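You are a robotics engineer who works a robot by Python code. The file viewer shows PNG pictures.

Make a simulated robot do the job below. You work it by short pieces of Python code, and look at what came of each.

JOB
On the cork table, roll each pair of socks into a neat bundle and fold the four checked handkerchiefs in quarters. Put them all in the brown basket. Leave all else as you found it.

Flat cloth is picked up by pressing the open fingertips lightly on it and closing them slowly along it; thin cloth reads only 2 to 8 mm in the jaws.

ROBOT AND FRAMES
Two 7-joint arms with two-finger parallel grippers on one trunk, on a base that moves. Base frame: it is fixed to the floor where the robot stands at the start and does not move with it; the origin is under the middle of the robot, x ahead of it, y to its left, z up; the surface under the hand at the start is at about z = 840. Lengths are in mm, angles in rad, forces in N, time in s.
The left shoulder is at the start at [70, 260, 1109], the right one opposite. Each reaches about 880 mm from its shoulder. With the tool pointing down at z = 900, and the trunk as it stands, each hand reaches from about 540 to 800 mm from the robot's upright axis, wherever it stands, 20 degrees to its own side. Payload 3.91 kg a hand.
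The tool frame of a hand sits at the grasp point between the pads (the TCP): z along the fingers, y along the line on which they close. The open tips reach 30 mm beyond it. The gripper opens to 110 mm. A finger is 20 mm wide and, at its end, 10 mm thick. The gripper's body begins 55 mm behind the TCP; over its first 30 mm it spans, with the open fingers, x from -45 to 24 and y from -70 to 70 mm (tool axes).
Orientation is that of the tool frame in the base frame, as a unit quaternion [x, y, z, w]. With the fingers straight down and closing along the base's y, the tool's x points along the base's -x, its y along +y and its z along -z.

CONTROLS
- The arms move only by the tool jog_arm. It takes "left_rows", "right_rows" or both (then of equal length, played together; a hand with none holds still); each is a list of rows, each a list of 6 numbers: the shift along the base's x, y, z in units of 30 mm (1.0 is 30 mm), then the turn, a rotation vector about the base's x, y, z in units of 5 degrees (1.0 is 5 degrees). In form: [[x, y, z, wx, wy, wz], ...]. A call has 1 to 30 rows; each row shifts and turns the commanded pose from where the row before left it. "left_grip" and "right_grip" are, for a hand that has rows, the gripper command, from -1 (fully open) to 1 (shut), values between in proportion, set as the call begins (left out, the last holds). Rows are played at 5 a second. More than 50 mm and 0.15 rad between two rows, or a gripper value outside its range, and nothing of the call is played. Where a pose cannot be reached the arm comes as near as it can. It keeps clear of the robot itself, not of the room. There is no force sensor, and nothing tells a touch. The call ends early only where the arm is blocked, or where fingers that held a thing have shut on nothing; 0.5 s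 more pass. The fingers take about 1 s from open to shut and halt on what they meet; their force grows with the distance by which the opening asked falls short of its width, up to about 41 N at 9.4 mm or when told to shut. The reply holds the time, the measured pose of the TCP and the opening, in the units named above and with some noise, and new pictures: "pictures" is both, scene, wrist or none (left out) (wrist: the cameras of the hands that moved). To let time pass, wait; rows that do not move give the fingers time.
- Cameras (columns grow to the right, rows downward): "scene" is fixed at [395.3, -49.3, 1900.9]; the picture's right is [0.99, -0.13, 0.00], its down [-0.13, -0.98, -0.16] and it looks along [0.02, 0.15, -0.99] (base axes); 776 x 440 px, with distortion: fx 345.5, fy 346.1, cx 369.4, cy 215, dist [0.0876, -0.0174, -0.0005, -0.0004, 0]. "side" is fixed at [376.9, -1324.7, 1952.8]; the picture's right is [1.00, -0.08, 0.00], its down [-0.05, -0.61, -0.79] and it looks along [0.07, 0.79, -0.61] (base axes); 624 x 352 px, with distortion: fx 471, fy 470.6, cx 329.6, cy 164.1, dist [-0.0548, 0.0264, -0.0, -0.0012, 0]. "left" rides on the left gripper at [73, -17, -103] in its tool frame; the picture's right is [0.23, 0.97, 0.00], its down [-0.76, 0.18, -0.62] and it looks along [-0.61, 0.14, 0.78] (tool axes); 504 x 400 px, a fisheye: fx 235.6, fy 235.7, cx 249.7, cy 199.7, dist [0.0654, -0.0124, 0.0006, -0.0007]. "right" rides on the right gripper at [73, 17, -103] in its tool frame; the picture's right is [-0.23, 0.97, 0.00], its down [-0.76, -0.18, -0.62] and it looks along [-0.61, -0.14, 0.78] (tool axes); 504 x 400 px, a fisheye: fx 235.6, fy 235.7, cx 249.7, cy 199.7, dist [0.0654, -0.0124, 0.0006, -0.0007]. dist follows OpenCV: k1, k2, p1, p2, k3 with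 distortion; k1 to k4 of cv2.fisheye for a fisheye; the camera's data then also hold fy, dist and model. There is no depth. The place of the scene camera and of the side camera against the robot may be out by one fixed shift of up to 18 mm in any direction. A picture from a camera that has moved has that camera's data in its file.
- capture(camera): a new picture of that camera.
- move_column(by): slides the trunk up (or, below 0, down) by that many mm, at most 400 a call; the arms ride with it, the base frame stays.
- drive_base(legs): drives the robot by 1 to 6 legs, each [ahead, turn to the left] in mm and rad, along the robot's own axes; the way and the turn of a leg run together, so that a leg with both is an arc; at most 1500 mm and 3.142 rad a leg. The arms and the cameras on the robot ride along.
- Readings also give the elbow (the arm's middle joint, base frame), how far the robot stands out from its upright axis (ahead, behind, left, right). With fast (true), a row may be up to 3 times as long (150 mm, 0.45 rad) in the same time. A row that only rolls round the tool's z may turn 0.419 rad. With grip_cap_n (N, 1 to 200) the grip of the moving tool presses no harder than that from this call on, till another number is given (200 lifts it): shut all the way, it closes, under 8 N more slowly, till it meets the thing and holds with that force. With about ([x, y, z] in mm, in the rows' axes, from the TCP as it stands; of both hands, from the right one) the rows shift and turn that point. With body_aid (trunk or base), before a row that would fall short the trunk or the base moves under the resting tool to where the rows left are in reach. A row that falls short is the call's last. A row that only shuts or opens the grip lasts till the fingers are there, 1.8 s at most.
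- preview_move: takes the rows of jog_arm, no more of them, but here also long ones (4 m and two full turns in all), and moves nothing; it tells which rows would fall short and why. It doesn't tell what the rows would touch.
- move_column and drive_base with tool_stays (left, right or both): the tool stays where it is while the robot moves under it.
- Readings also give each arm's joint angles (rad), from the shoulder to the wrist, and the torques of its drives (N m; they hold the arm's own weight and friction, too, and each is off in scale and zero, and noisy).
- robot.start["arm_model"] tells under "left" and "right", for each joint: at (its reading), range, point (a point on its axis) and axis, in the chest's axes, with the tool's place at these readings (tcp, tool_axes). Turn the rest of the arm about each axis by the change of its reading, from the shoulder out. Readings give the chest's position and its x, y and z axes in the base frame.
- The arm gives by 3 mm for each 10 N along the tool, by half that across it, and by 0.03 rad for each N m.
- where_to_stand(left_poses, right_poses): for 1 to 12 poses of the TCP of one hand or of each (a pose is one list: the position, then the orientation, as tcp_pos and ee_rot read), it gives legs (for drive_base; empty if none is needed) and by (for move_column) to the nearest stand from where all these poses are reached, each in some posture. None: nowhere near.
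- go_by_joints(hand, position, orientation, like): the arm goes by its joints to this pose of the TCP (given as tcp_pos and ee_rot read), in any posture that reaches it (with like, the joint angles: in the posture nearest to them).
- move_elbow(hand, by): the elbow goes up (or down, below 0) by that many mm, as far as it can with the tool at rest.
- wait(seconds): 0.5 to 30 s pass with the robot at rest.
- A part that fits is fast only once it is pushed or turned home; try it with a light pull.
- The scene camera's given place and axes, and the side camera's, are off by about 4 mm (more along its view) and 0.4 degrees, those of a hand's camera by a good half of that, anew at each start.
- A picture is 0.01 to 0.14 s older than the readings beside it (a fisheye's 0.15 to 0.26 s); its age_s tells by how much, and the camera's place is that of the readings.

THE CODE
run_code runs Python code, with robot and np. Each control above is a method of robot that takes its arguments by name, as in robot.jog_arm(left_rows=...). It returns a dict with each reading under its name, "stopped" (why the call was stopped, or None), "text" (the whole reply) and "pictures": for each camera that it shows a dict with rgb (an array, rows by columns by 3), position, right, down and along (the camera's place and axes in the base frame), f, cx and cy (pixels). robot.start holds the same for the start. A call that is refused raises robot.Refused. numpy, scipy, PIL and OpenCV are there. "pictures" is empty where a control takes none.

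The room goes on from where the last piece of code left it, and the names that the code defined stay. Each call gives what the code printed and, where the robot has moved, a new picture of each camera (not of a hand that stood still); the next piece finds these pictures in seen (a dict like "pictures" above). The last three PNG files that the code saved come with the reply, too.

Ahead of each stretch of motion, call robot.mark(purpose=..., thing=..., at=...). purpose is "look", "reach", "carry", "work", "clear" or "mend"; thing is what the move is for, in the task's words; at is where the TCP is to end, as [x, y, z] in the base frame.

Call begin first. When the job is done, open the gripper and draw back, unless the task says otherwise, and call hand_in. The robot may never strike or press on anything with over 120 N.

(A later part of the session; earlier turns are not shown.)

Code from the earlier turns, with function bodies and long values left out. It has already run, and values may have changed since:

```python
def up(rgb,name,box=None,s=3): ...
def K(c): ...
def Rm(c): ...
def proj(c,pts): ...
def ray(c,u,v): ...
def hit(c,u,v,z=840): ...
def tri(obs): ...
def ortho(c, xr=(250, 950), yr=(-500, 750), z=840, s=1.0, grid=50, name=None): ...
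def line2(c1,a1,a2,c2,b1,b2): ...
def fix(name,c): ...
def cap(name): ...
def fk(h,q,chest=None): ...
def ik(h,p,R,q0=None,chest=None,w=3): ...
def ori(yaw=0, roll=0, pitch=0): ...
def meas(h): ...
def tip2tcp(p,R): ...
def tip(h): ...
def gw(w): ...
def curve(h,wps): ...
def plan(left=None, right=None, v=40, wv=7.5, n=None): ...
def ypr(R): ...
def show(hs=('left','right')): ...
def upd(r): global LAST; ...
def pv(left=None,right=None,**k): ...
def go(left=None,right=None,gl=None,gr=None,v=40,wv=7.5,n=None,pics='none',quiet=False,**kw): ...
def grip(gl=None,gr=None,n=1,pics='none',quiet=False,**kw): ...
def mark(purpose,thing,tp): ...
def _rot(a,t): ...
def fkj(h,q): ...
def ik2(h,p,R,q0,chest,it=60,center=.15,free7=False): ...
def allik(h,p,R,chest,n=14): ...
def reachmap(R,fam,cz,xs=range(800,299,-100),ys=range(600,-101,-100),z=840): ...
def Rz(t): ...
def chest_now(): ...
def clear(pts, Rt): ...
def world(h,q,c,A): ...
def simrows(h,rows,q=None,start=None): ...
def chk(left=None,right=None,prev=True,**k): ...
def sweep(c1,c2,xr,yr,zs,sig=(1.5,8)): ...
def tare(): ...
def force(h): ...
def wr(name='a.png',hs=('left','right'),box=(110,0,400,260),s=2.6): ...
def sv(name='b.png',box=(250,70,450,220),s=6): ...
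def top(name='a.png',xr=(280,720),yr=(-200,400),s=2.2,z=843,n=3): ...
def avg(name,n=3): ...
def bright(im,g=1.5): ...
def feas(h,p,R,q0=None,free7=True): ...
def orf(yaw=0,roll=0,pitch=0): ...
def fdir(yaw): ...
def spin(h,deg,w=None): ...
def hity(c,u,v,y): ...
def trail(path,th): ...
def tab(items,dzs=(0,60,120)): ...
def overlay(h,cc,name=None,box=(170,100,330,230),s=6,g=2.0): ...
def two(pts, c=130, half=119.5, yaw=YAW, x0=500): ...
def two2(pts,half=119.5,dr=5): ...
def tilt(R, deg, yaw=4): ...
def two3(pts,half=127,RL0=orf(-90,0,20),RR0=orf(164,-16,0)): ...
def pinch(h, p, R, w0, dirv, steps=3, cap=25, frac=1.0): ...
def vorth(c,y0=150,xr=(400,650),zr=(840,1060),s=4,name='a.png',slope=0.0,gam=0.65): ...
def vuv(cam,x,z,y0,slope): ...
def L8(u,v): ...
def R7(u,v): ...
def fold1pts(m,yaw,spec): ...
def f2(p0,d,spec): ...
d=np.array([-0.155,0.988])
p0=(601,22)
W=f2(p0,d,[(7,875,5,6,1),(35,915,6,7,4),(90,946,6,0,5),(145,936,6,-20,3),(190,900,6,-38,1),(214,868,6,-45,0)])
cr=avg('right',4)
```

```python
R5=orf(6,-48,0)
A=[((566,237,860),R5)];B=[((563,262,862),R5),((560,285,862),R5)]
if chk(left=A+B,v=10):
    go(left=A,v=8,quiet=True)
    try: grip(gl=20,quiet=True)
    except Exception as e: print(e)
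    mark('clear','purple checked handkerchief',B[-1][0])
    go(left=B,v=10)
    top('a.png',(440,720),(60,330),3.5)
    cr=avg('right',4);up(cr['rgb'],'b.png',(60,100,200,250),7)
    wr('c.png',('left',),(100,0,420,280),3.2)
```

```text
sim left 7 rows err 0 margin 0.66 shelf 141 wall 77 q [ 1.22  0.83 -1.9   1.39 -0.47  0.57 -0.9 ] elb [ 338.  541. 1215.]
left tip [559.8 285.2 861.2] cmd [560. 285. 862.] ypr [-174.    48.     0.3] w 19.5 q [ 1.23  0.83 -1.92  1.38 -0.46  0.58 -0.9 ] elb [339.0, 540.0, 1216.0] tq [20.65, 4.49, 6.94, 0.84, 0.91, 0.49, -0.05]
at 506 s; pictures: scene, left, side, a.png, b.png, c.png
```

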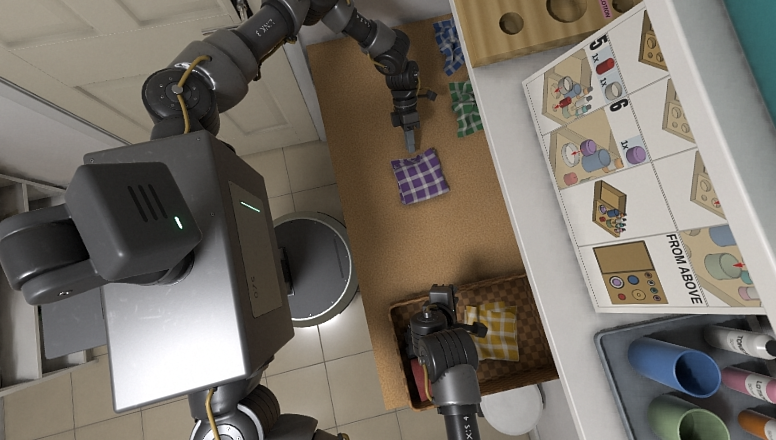

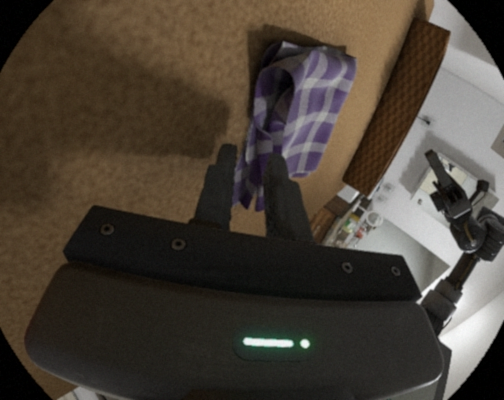

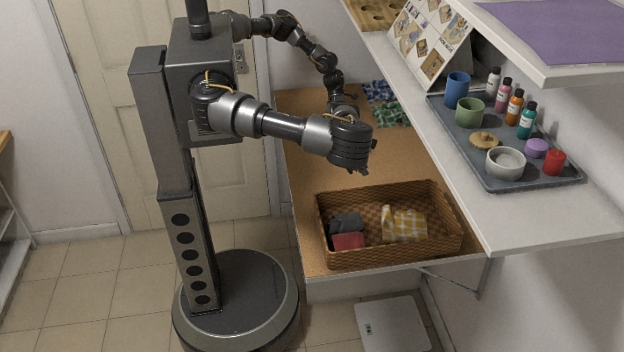

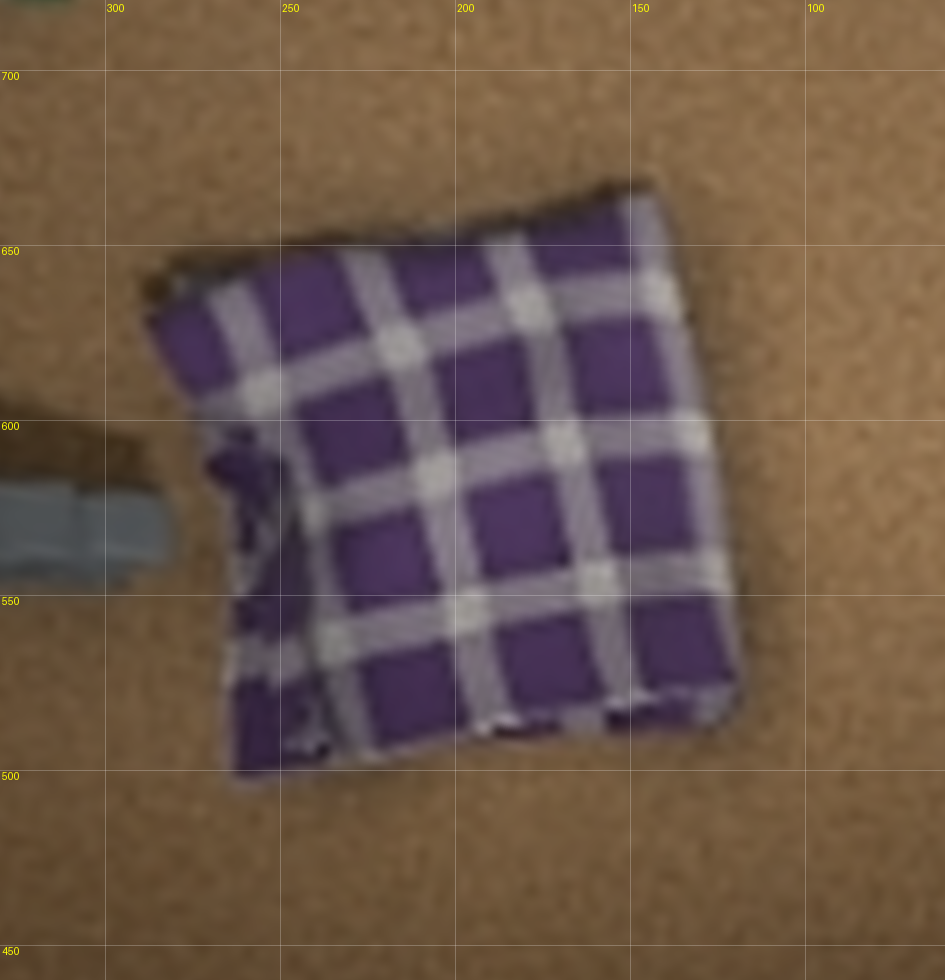

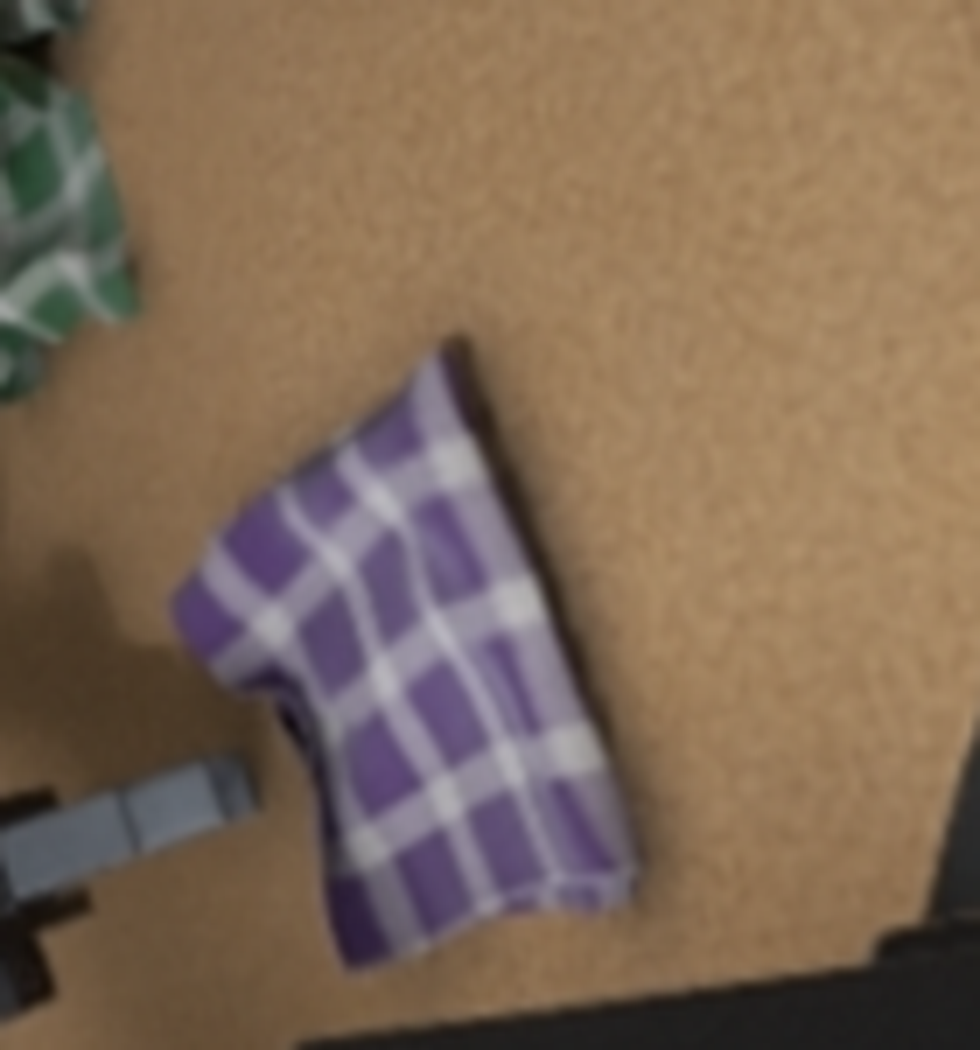

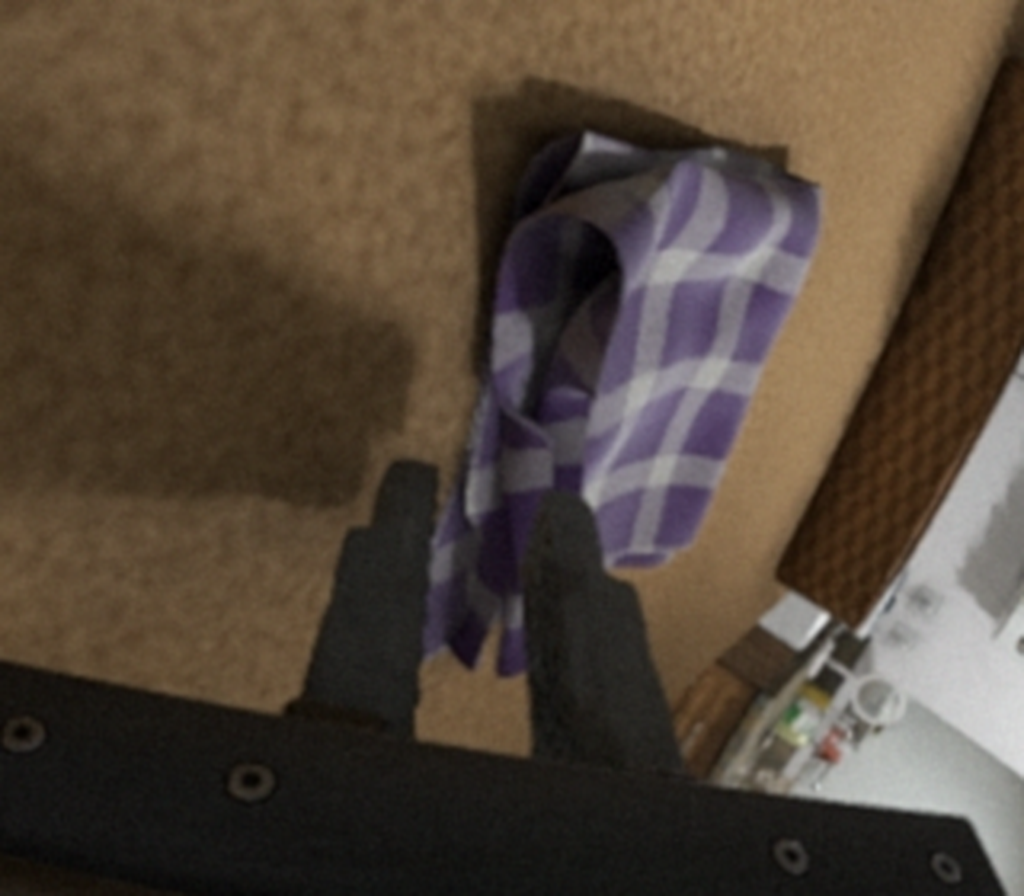

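```python
RP=orf(9,4,28)
W=[((590,-30,970),orf(4,10,28)),((584,95,920),orf(8,5,28)),((582,134,884),RP)]
if chk(right=W,v=30):
    mark('reach','purple checked handkerchief',(590,140,845))
    go(right=W,gr=36,v=30)
    cr=avg('right',3);ortho(cr,(490,700),(80,310),848,4.5,name='a.png')
    wr('b.png',('right',),(60,20,400,260),3)
```

```text
sim right 12 rows err 0 margin 0.16 shelf 53 wall 497 q [ 1.43 -0.24 -2.03  1.41 -1.08 -0.56  0.05] elb [ 506. -109. 1256.]
right tip [580.1 134.  884.3] cmd [582. 134. 884.] ypr [-170.6   -3.9  -28.2] w 36.0 q [ 1.41 -0.23 -2.    1.42 -1.1  -0.58  0.03] elb [506.0, -111.0, 1251.0] tq [16.96, -0.06, 2.8, 0.19, -0.12, -0.28, 0.02]
at 509 s; pictures: scene, right, side, a.png, b.png
```

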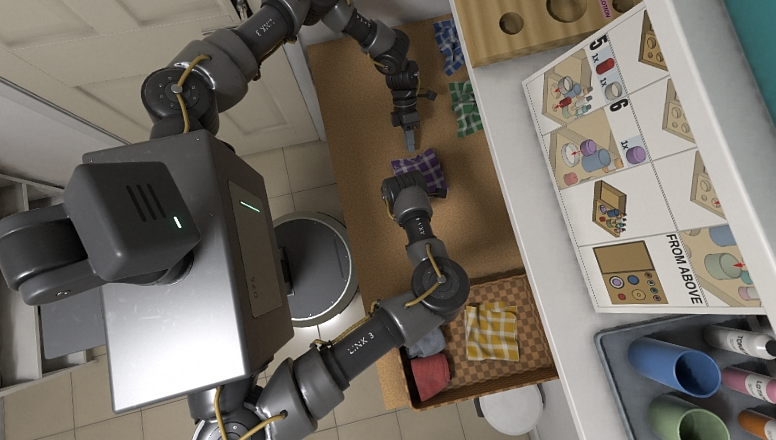

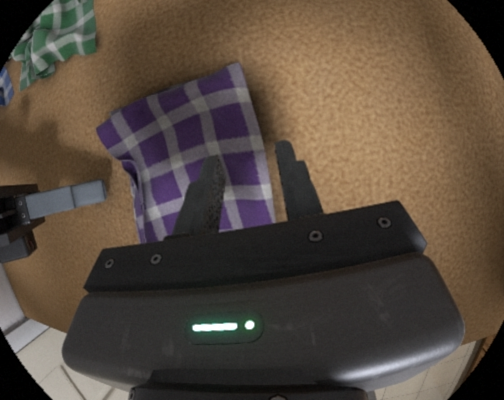

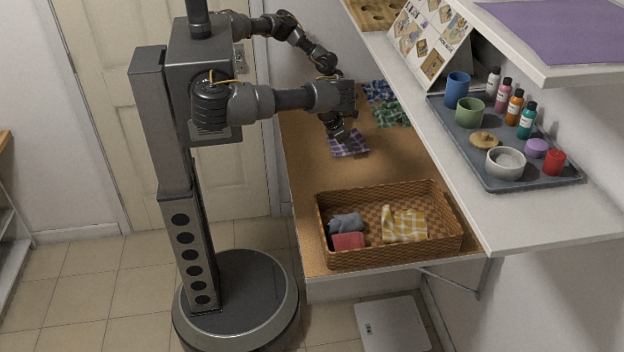

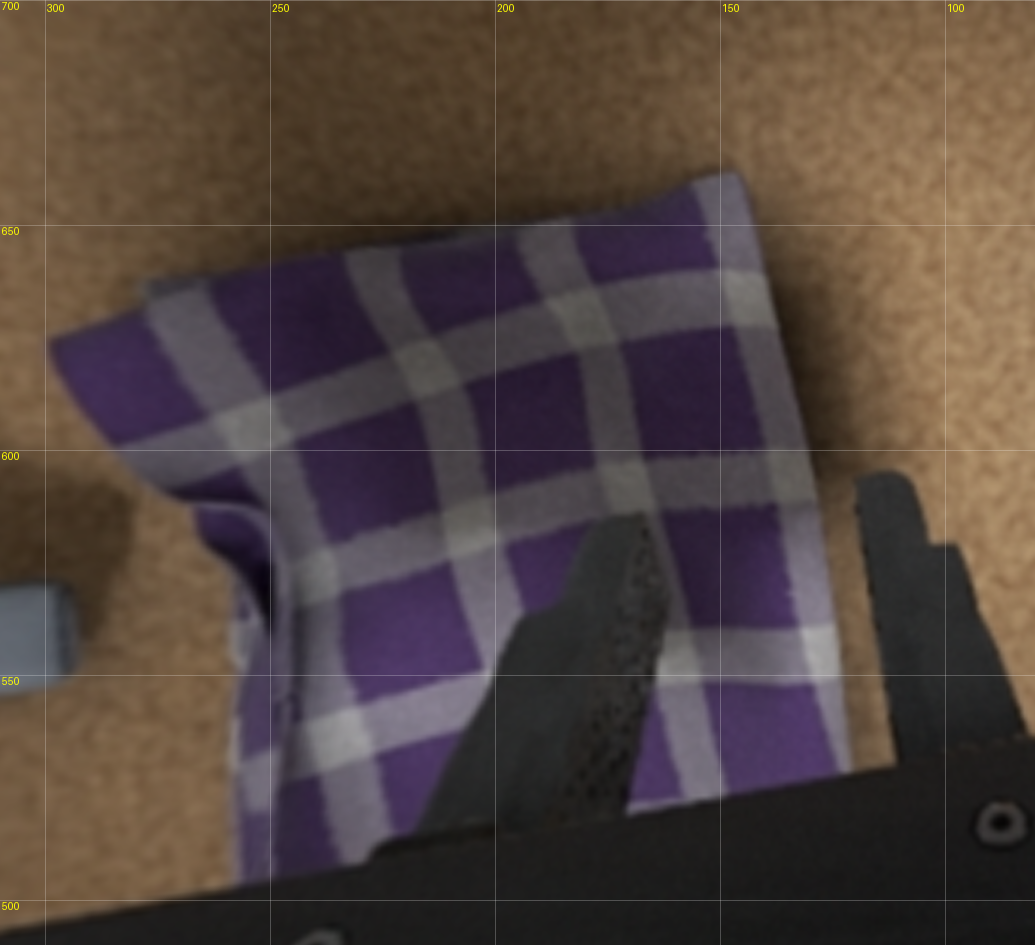

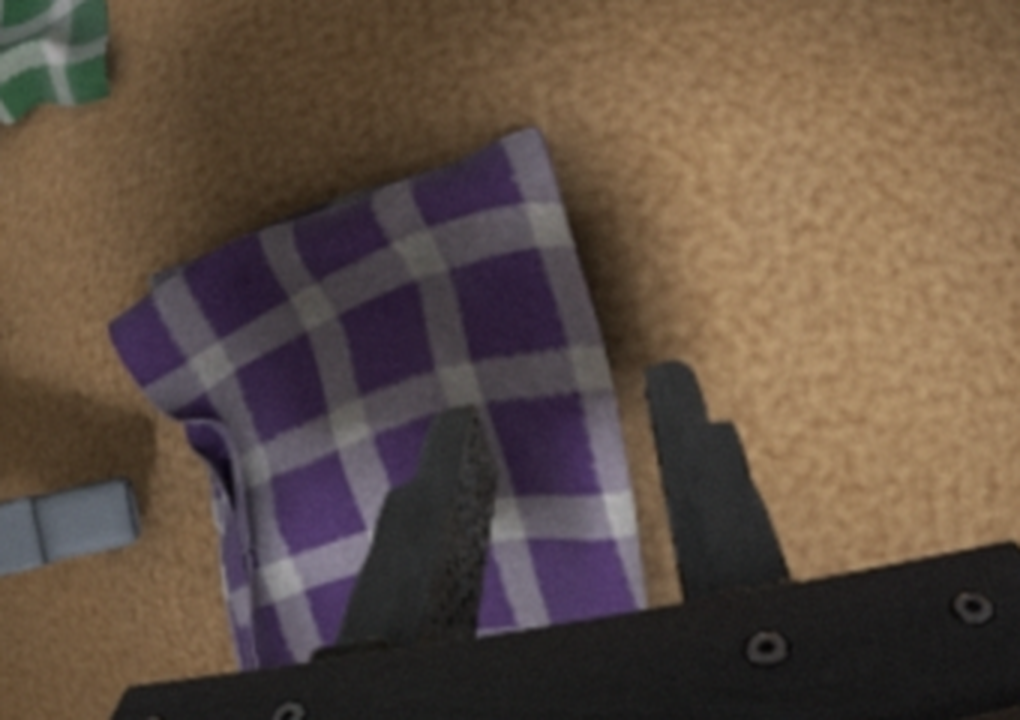

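```python
p=(592,141,845)
go(right=[((588,140,862),RP),(p,RP)],v=14)
q=pinch('right',p,RP,36,(-0.156,0.988),frac=0.6);print(q)
wr('a.png',('right',),(60,20,400,260),3)
W=[((591,157,880),orf(10,5,29)),((592,163,940),orf(11,5,31)),((598,150,1015),orf(10,4,33))]
print(chk(right=W,v=22))
```

```text
right tip [590.  141.2 845.9] cmd [592. 141. 845.] ypr [-170.6   -3.8  -28.3] w 35.8 q [ 1.33 -0.25 -2.04  1.27 -1.   -0.59 -0.1 ] elb [496.0, -106.0, 1220.0] tq [16.23, -0.27, 2.16, -0.52, -0.25, -0.23, -0.01]
right tip [589.5 151.3 846.4] cmd [590.3 151.7 845. ] ypr [-170.7   -3.9  -28.3] w 9.2 q [ 1.32 -0.27 -2.03  1.23 -1.   -0.59 -0.11] elb [492.0, -97.0, 1219.0] tq [15.26, -2.13, 2.48, -0.07, 0.14, 0.1, -0.05]
[590.3152 151.6704 845.    ]
 sim right 9 rows err 0 margin 0.14 shelf 61 wall 473 q [ 1.63 -0.23 -1.82  1.54 -1.33 -0.51  0.16] elb [ 511. -108. 1334.]
True
at 514 s; pictures: scene, right, side, a.png
```

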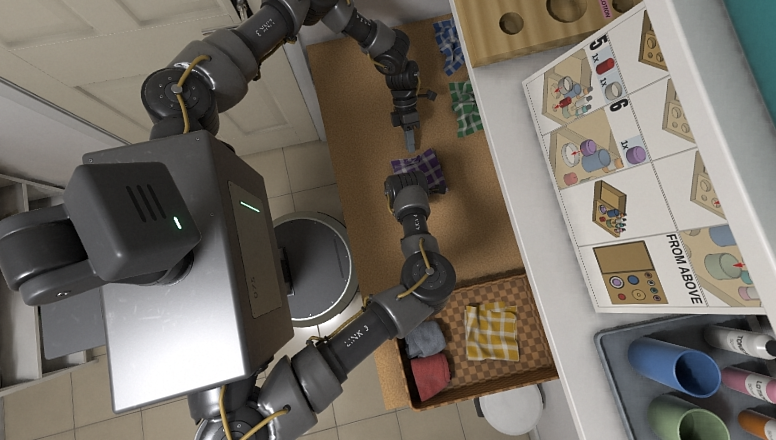

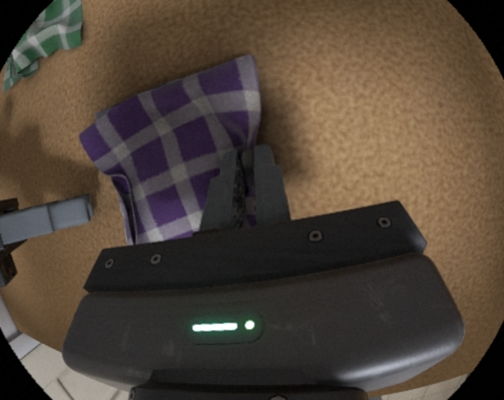

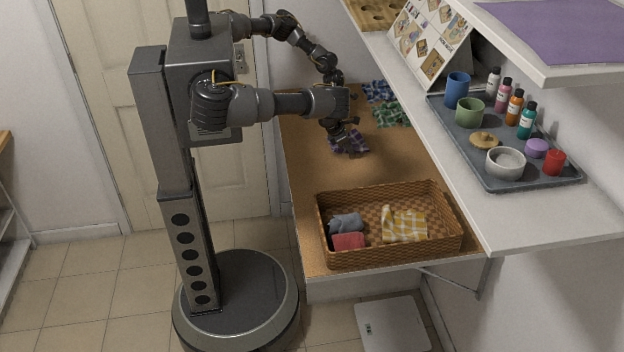

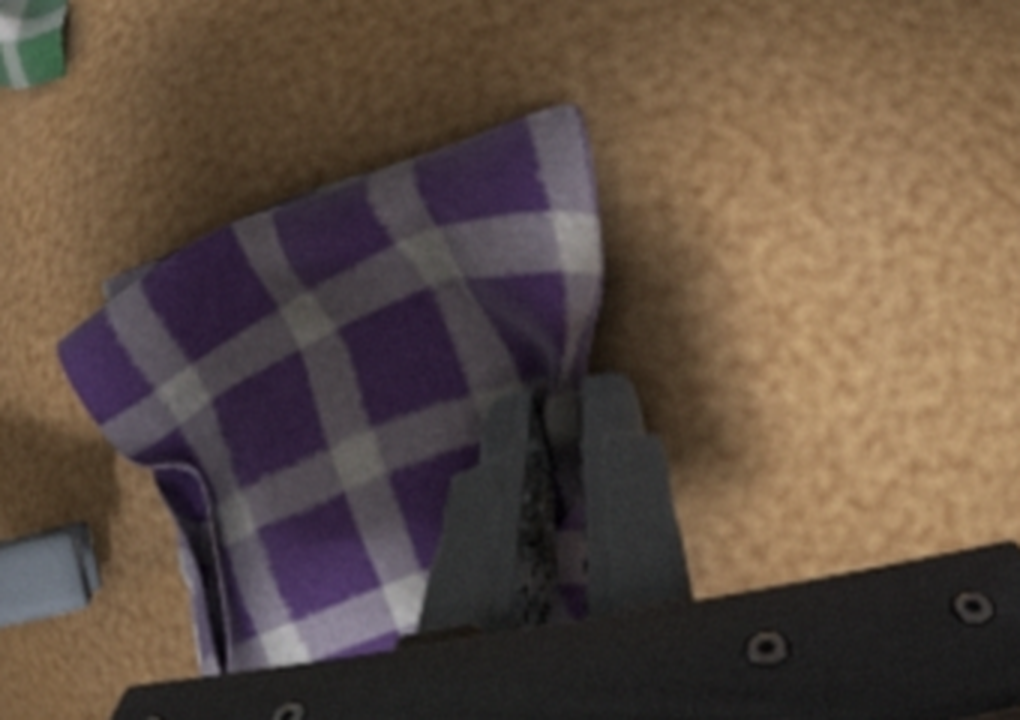

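```python
mark('carry','purple checked handkerchief',(703,-333,872))
go(right=W,v=22)
cl=avg('left',4);vorth(cl,160,(480,730),slope=0.18,name='a.png')
cs=avg('side',4);vorth(cs,135,(480,730),name='b.png',slope=0.18)
cr=avg('right',4);up(cr['rgb'],'c.png',(170,40,340,240),5)
```

```text
right tip [ 596.5  150.1 1015.3] cmd [ 598.  150. 1015.] ypr [-169.5   -3.8  -33. ] w 2.0 q [ 1.67 -0.24 -1.87  1.56 -1.28 -0.48  0.18] elb [509.0, -105.0, 1347.0] tq [16.88, 1.85, 3.08, -2.22, -0.43, -0.17, 0.02]
at 518 s; pictures: scene, right, side, a.png, b.png, c.png
```

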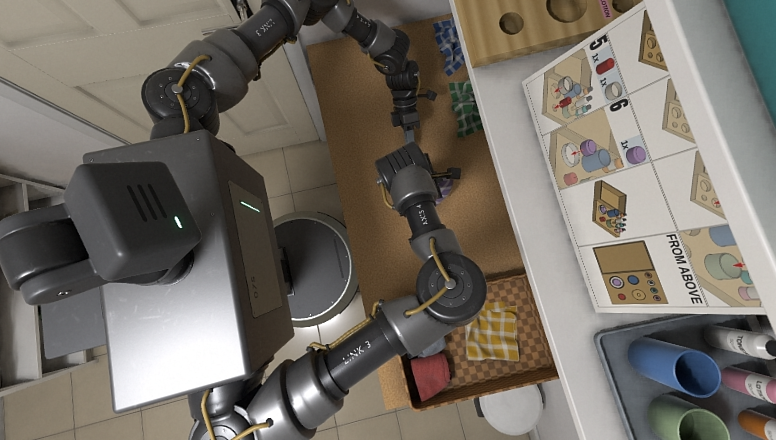

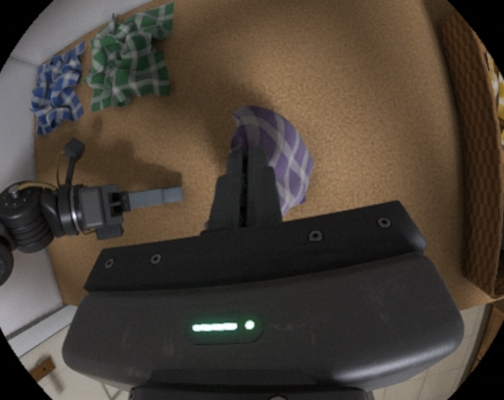

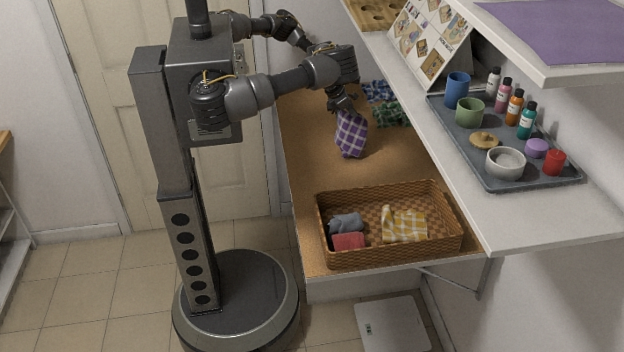

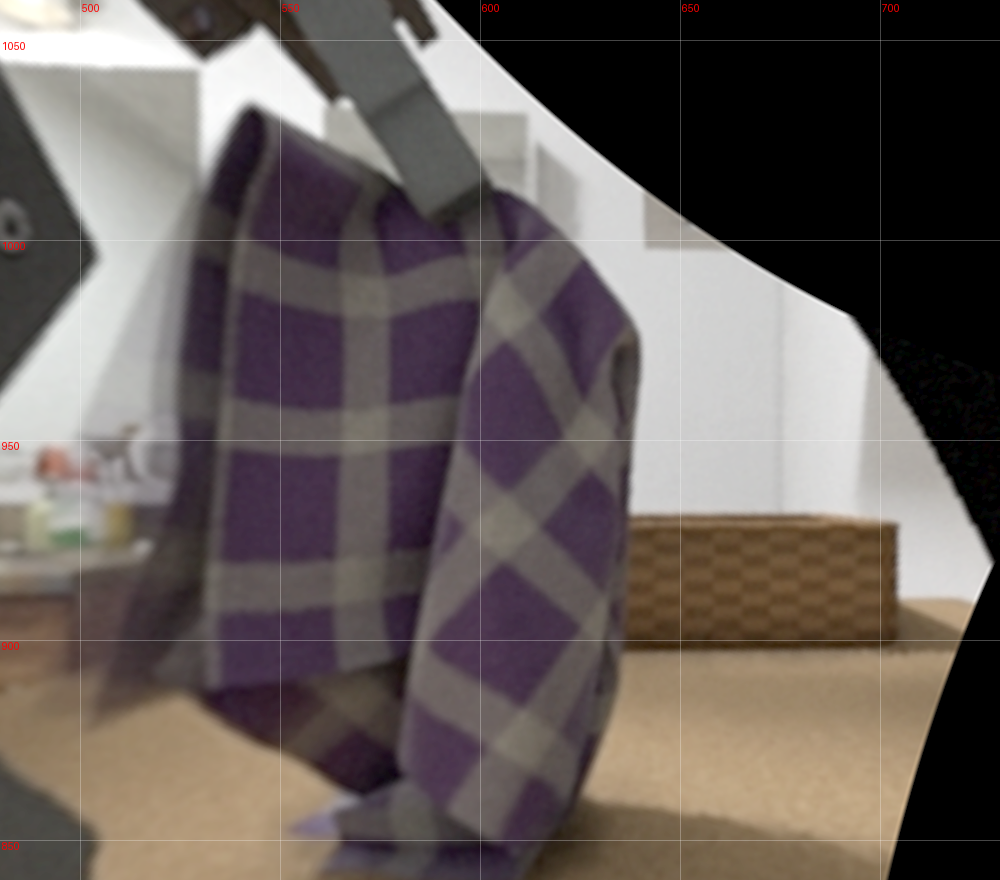

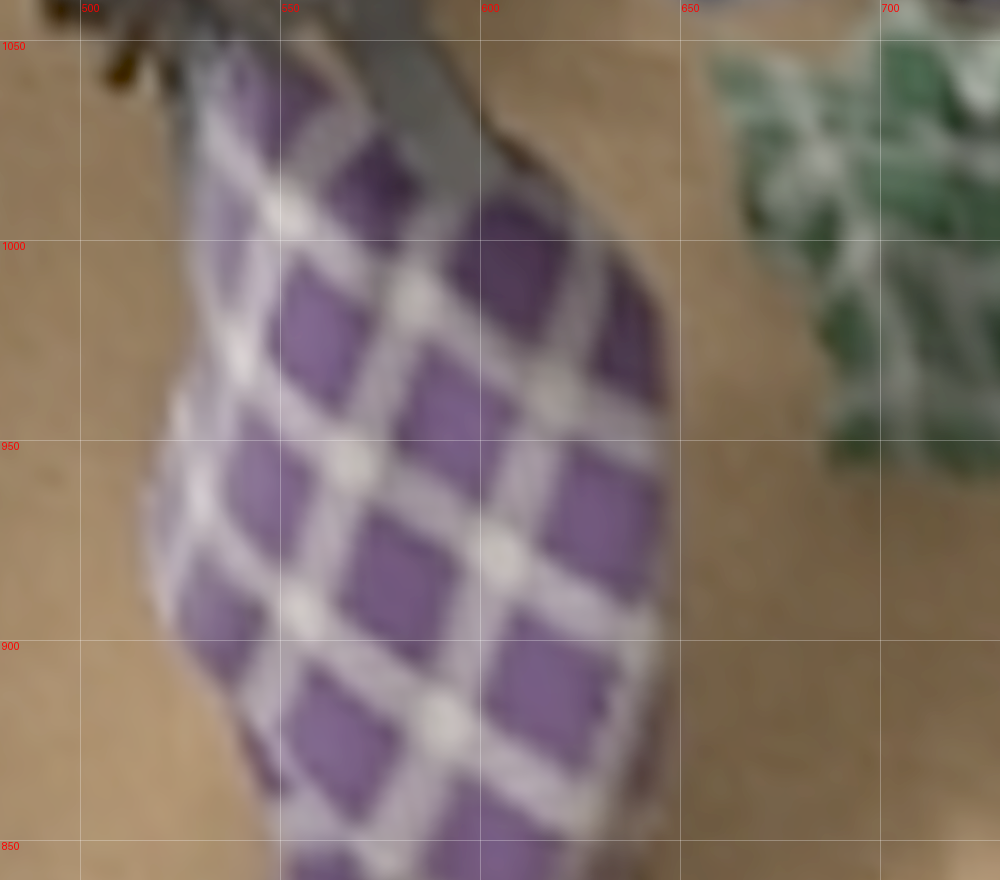

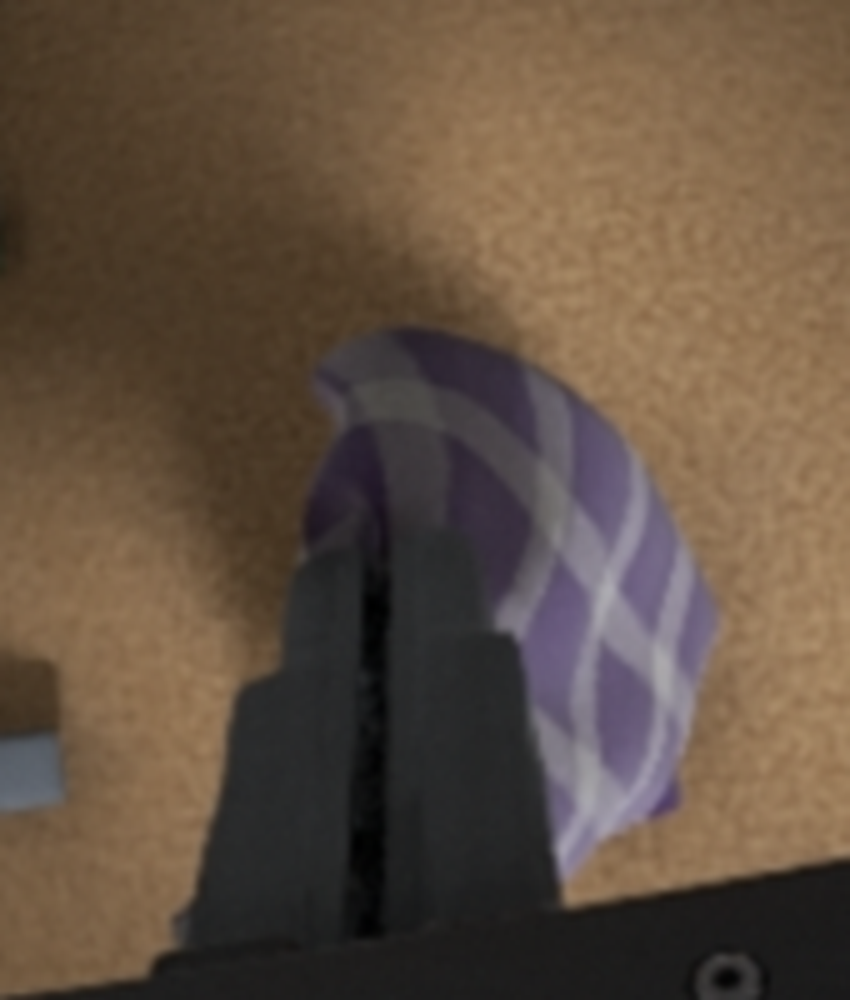

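```python
cl=avg('left',4);im=np.clip((cl['rgb']/255.)**0.6*255*1.1,0,255).astype(np.uint8)
up(im,'a.png',(230,60,504,330),3.8)
sv('b.png',(310,90,400,180),10)
top('c.png',(470,720),(40,300),3.5)
print(cl['position'])
```

```text
[620.8 403.8 936.5]
at 518 s; pictures: a.png, b.png, c.png
```

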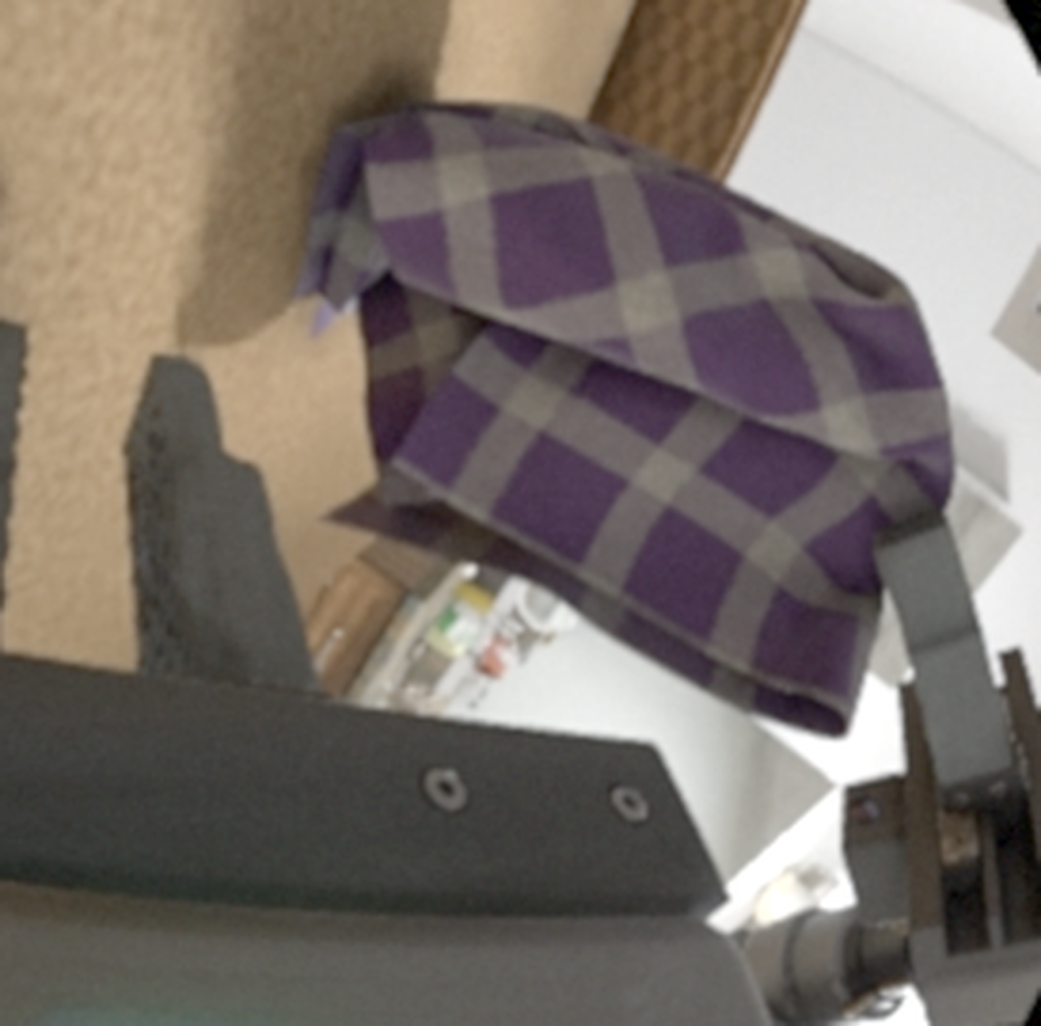

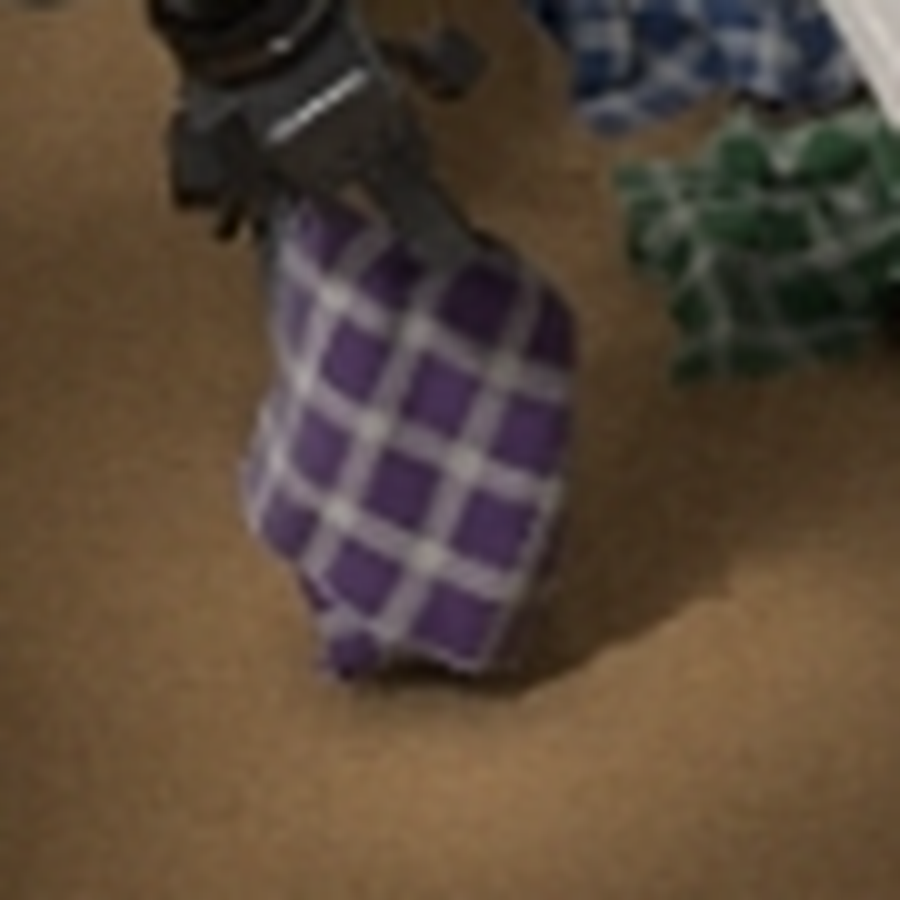

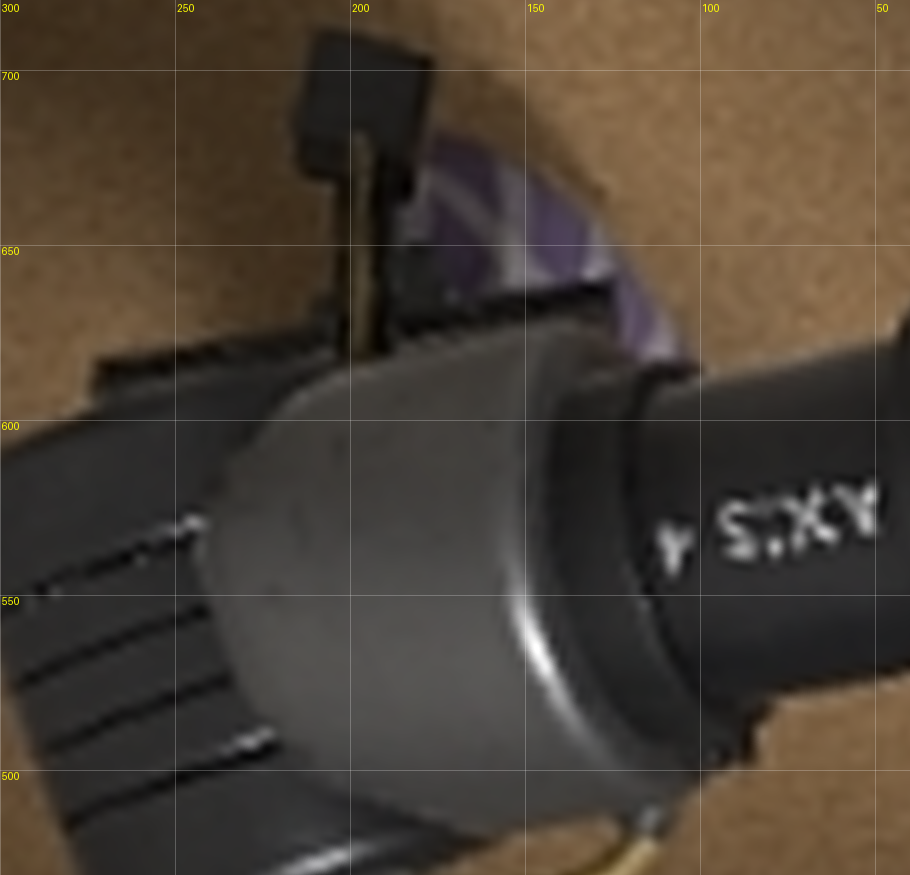

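```python
W=[((555,115,1015),orf(8,4,31)),((535,75,988),orf(6,4,29)),((533,25,935),orf(5,5,28)),((535,-8,880),orf(5,6,28)),((536,-16,856),orf(5,6,28))]
if chk(right=W,v=20):
    mark('mend','purple checked handkerchief',W[-1][0])
    go(right=W,v=20)
    top('a.png',(420,720),(-60,300),3)
    wr('b.png',('left','right'),(60,0,460,300),1.9)
    cr=avg('right',3);ortho(cr,(420,720),(-60,300),846,3,name='c.png')
```

```text
sim right 15 rows err 0 margin 0.12 shelf 56 wall 489 q [ 1.45  0.03 -2.22  1.91 -1.03 -0.82  0.33] elb [ 535. -209. 1255.]
right tip [534.3 -16.1 857. ] cmd [536. -16. 856.] ypr [-174.6   -5.9  -28.3] w 2.0 q [ 1.43  0.04 -2.2   1.92 -1.07 -0.84  0.32] elb [534.0, -213.0, 1250.0] tq [14.94, 0.26, 1.77, 1.79, -0.4, -0.09, 0.05]
at 521 s; pictures: scene, right, side, a.png, b.png, c.png
```

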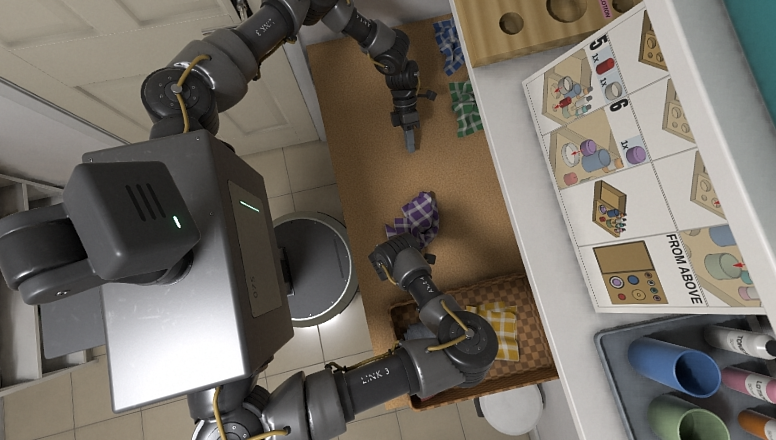

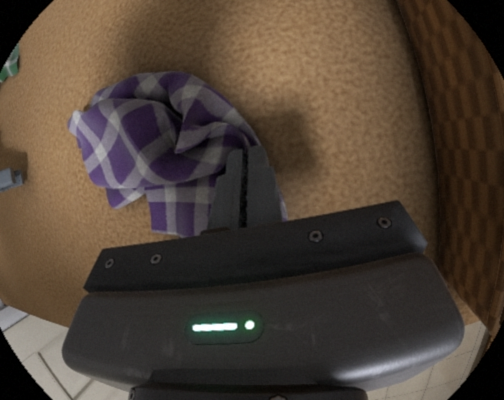

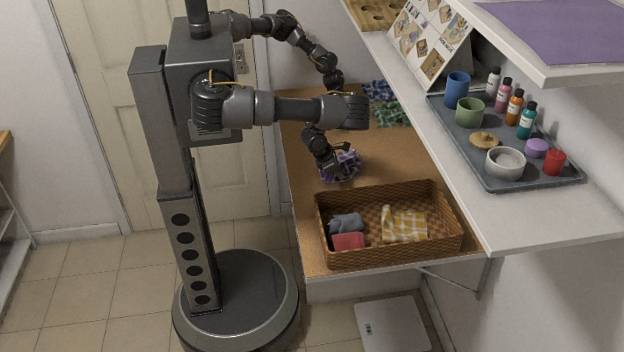

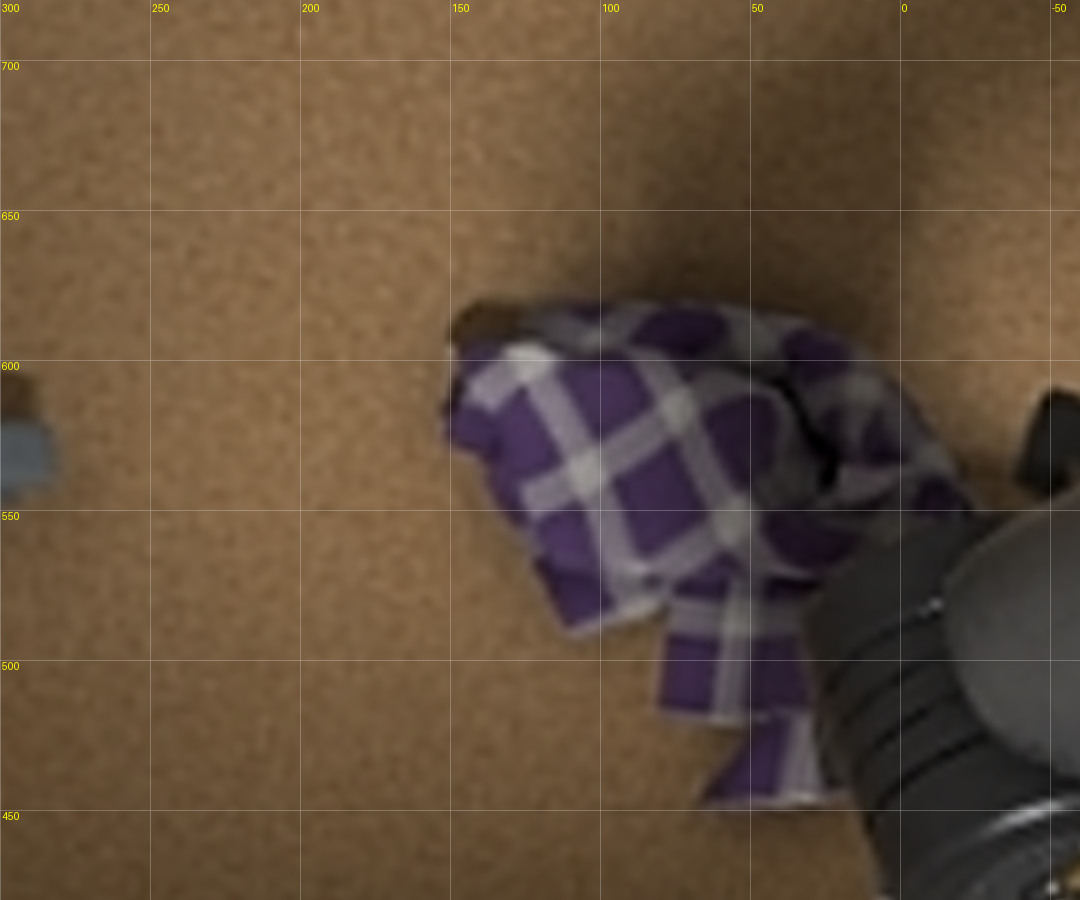

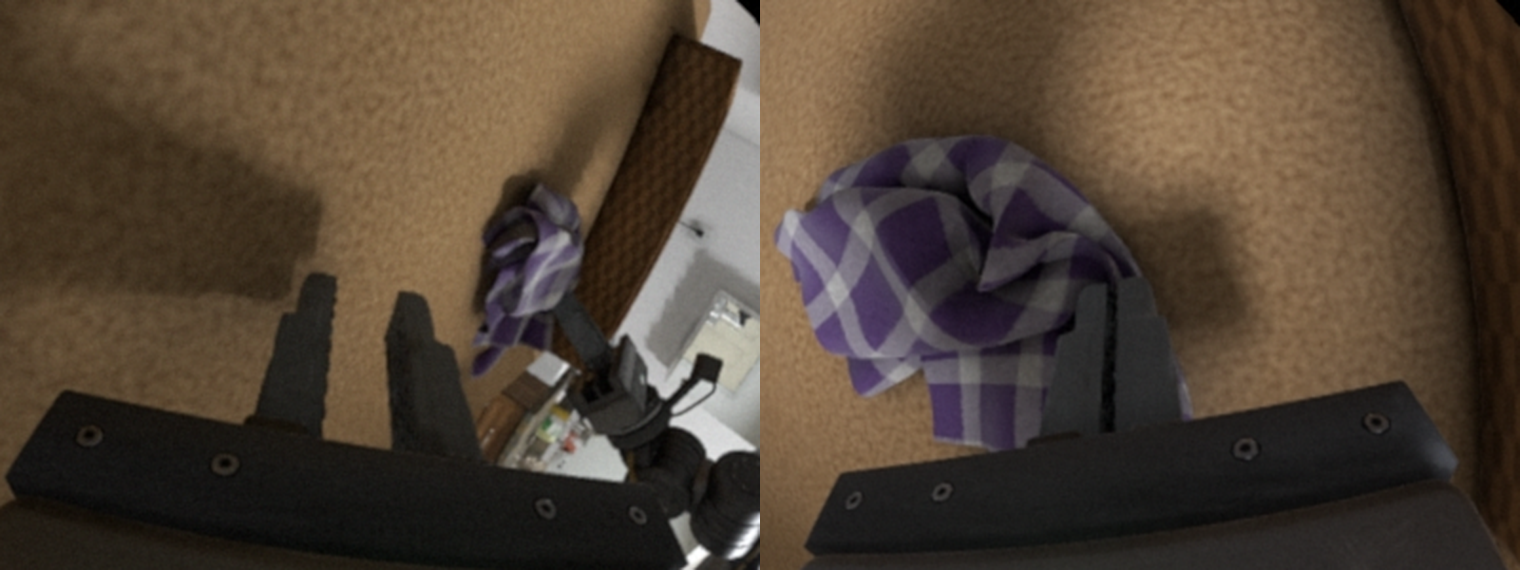

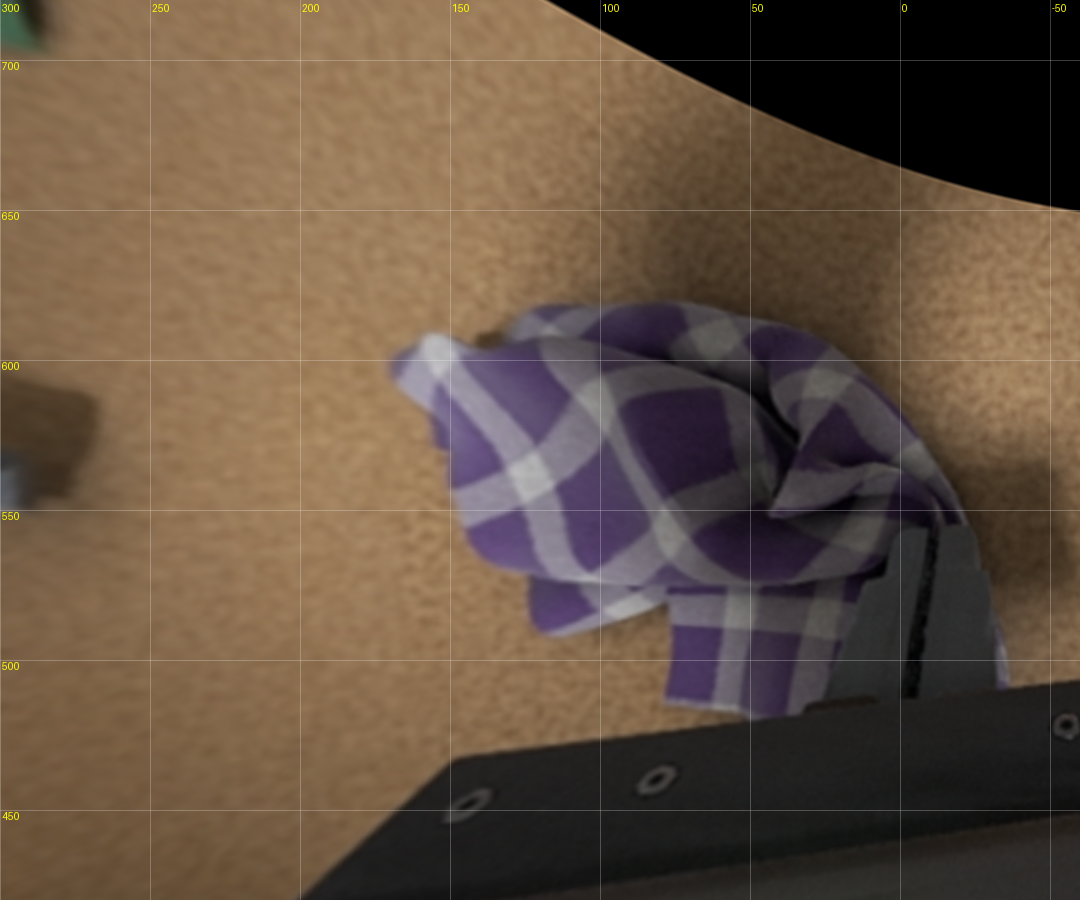

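```python
RR=orf(3,0,33)
mark('mend','purple checked handkerchief',(502,68,843))
try: grip(gr=28,quiet=True)
except Exception as e: print(e)
W=[((525,-14,890),orf(5,4,30)),((495,30,895),orf(4,2,32)),((488,66,872),RR)]
if chk(right=W,v=20):
    go(right=W,v=20)
    cr=avg('right',3);ortho(cr,(430,630),(-60,170),843,4.5,name='a.png')
    wr('b.png',('right',),(80,40,420,280),3)
```

```text
sim right 8 rows err 0 margin 0.00 shelf 58 wall 546 q [ 1.45 -0.4  -2.24  1.76 -1.39 -0.67  0.8 ] elb [ 480.  -58. 1259.]
right tip [486.4  66.6 872.7] cmd [488.  66. 872.] ypr [-176.7    0.   -33.1] w 27.9 q [ 1.44 -0.4  -2.24  1.77 -1.4  -0.67  0.8 ] elb [479.0, -57.0, 1259.0] tq [13.79, 0.24, 2.16, 0.51, -0.84, -0.21, -0.02]
at 524 s; pictures: scene, right, side, a.png, b.png
```

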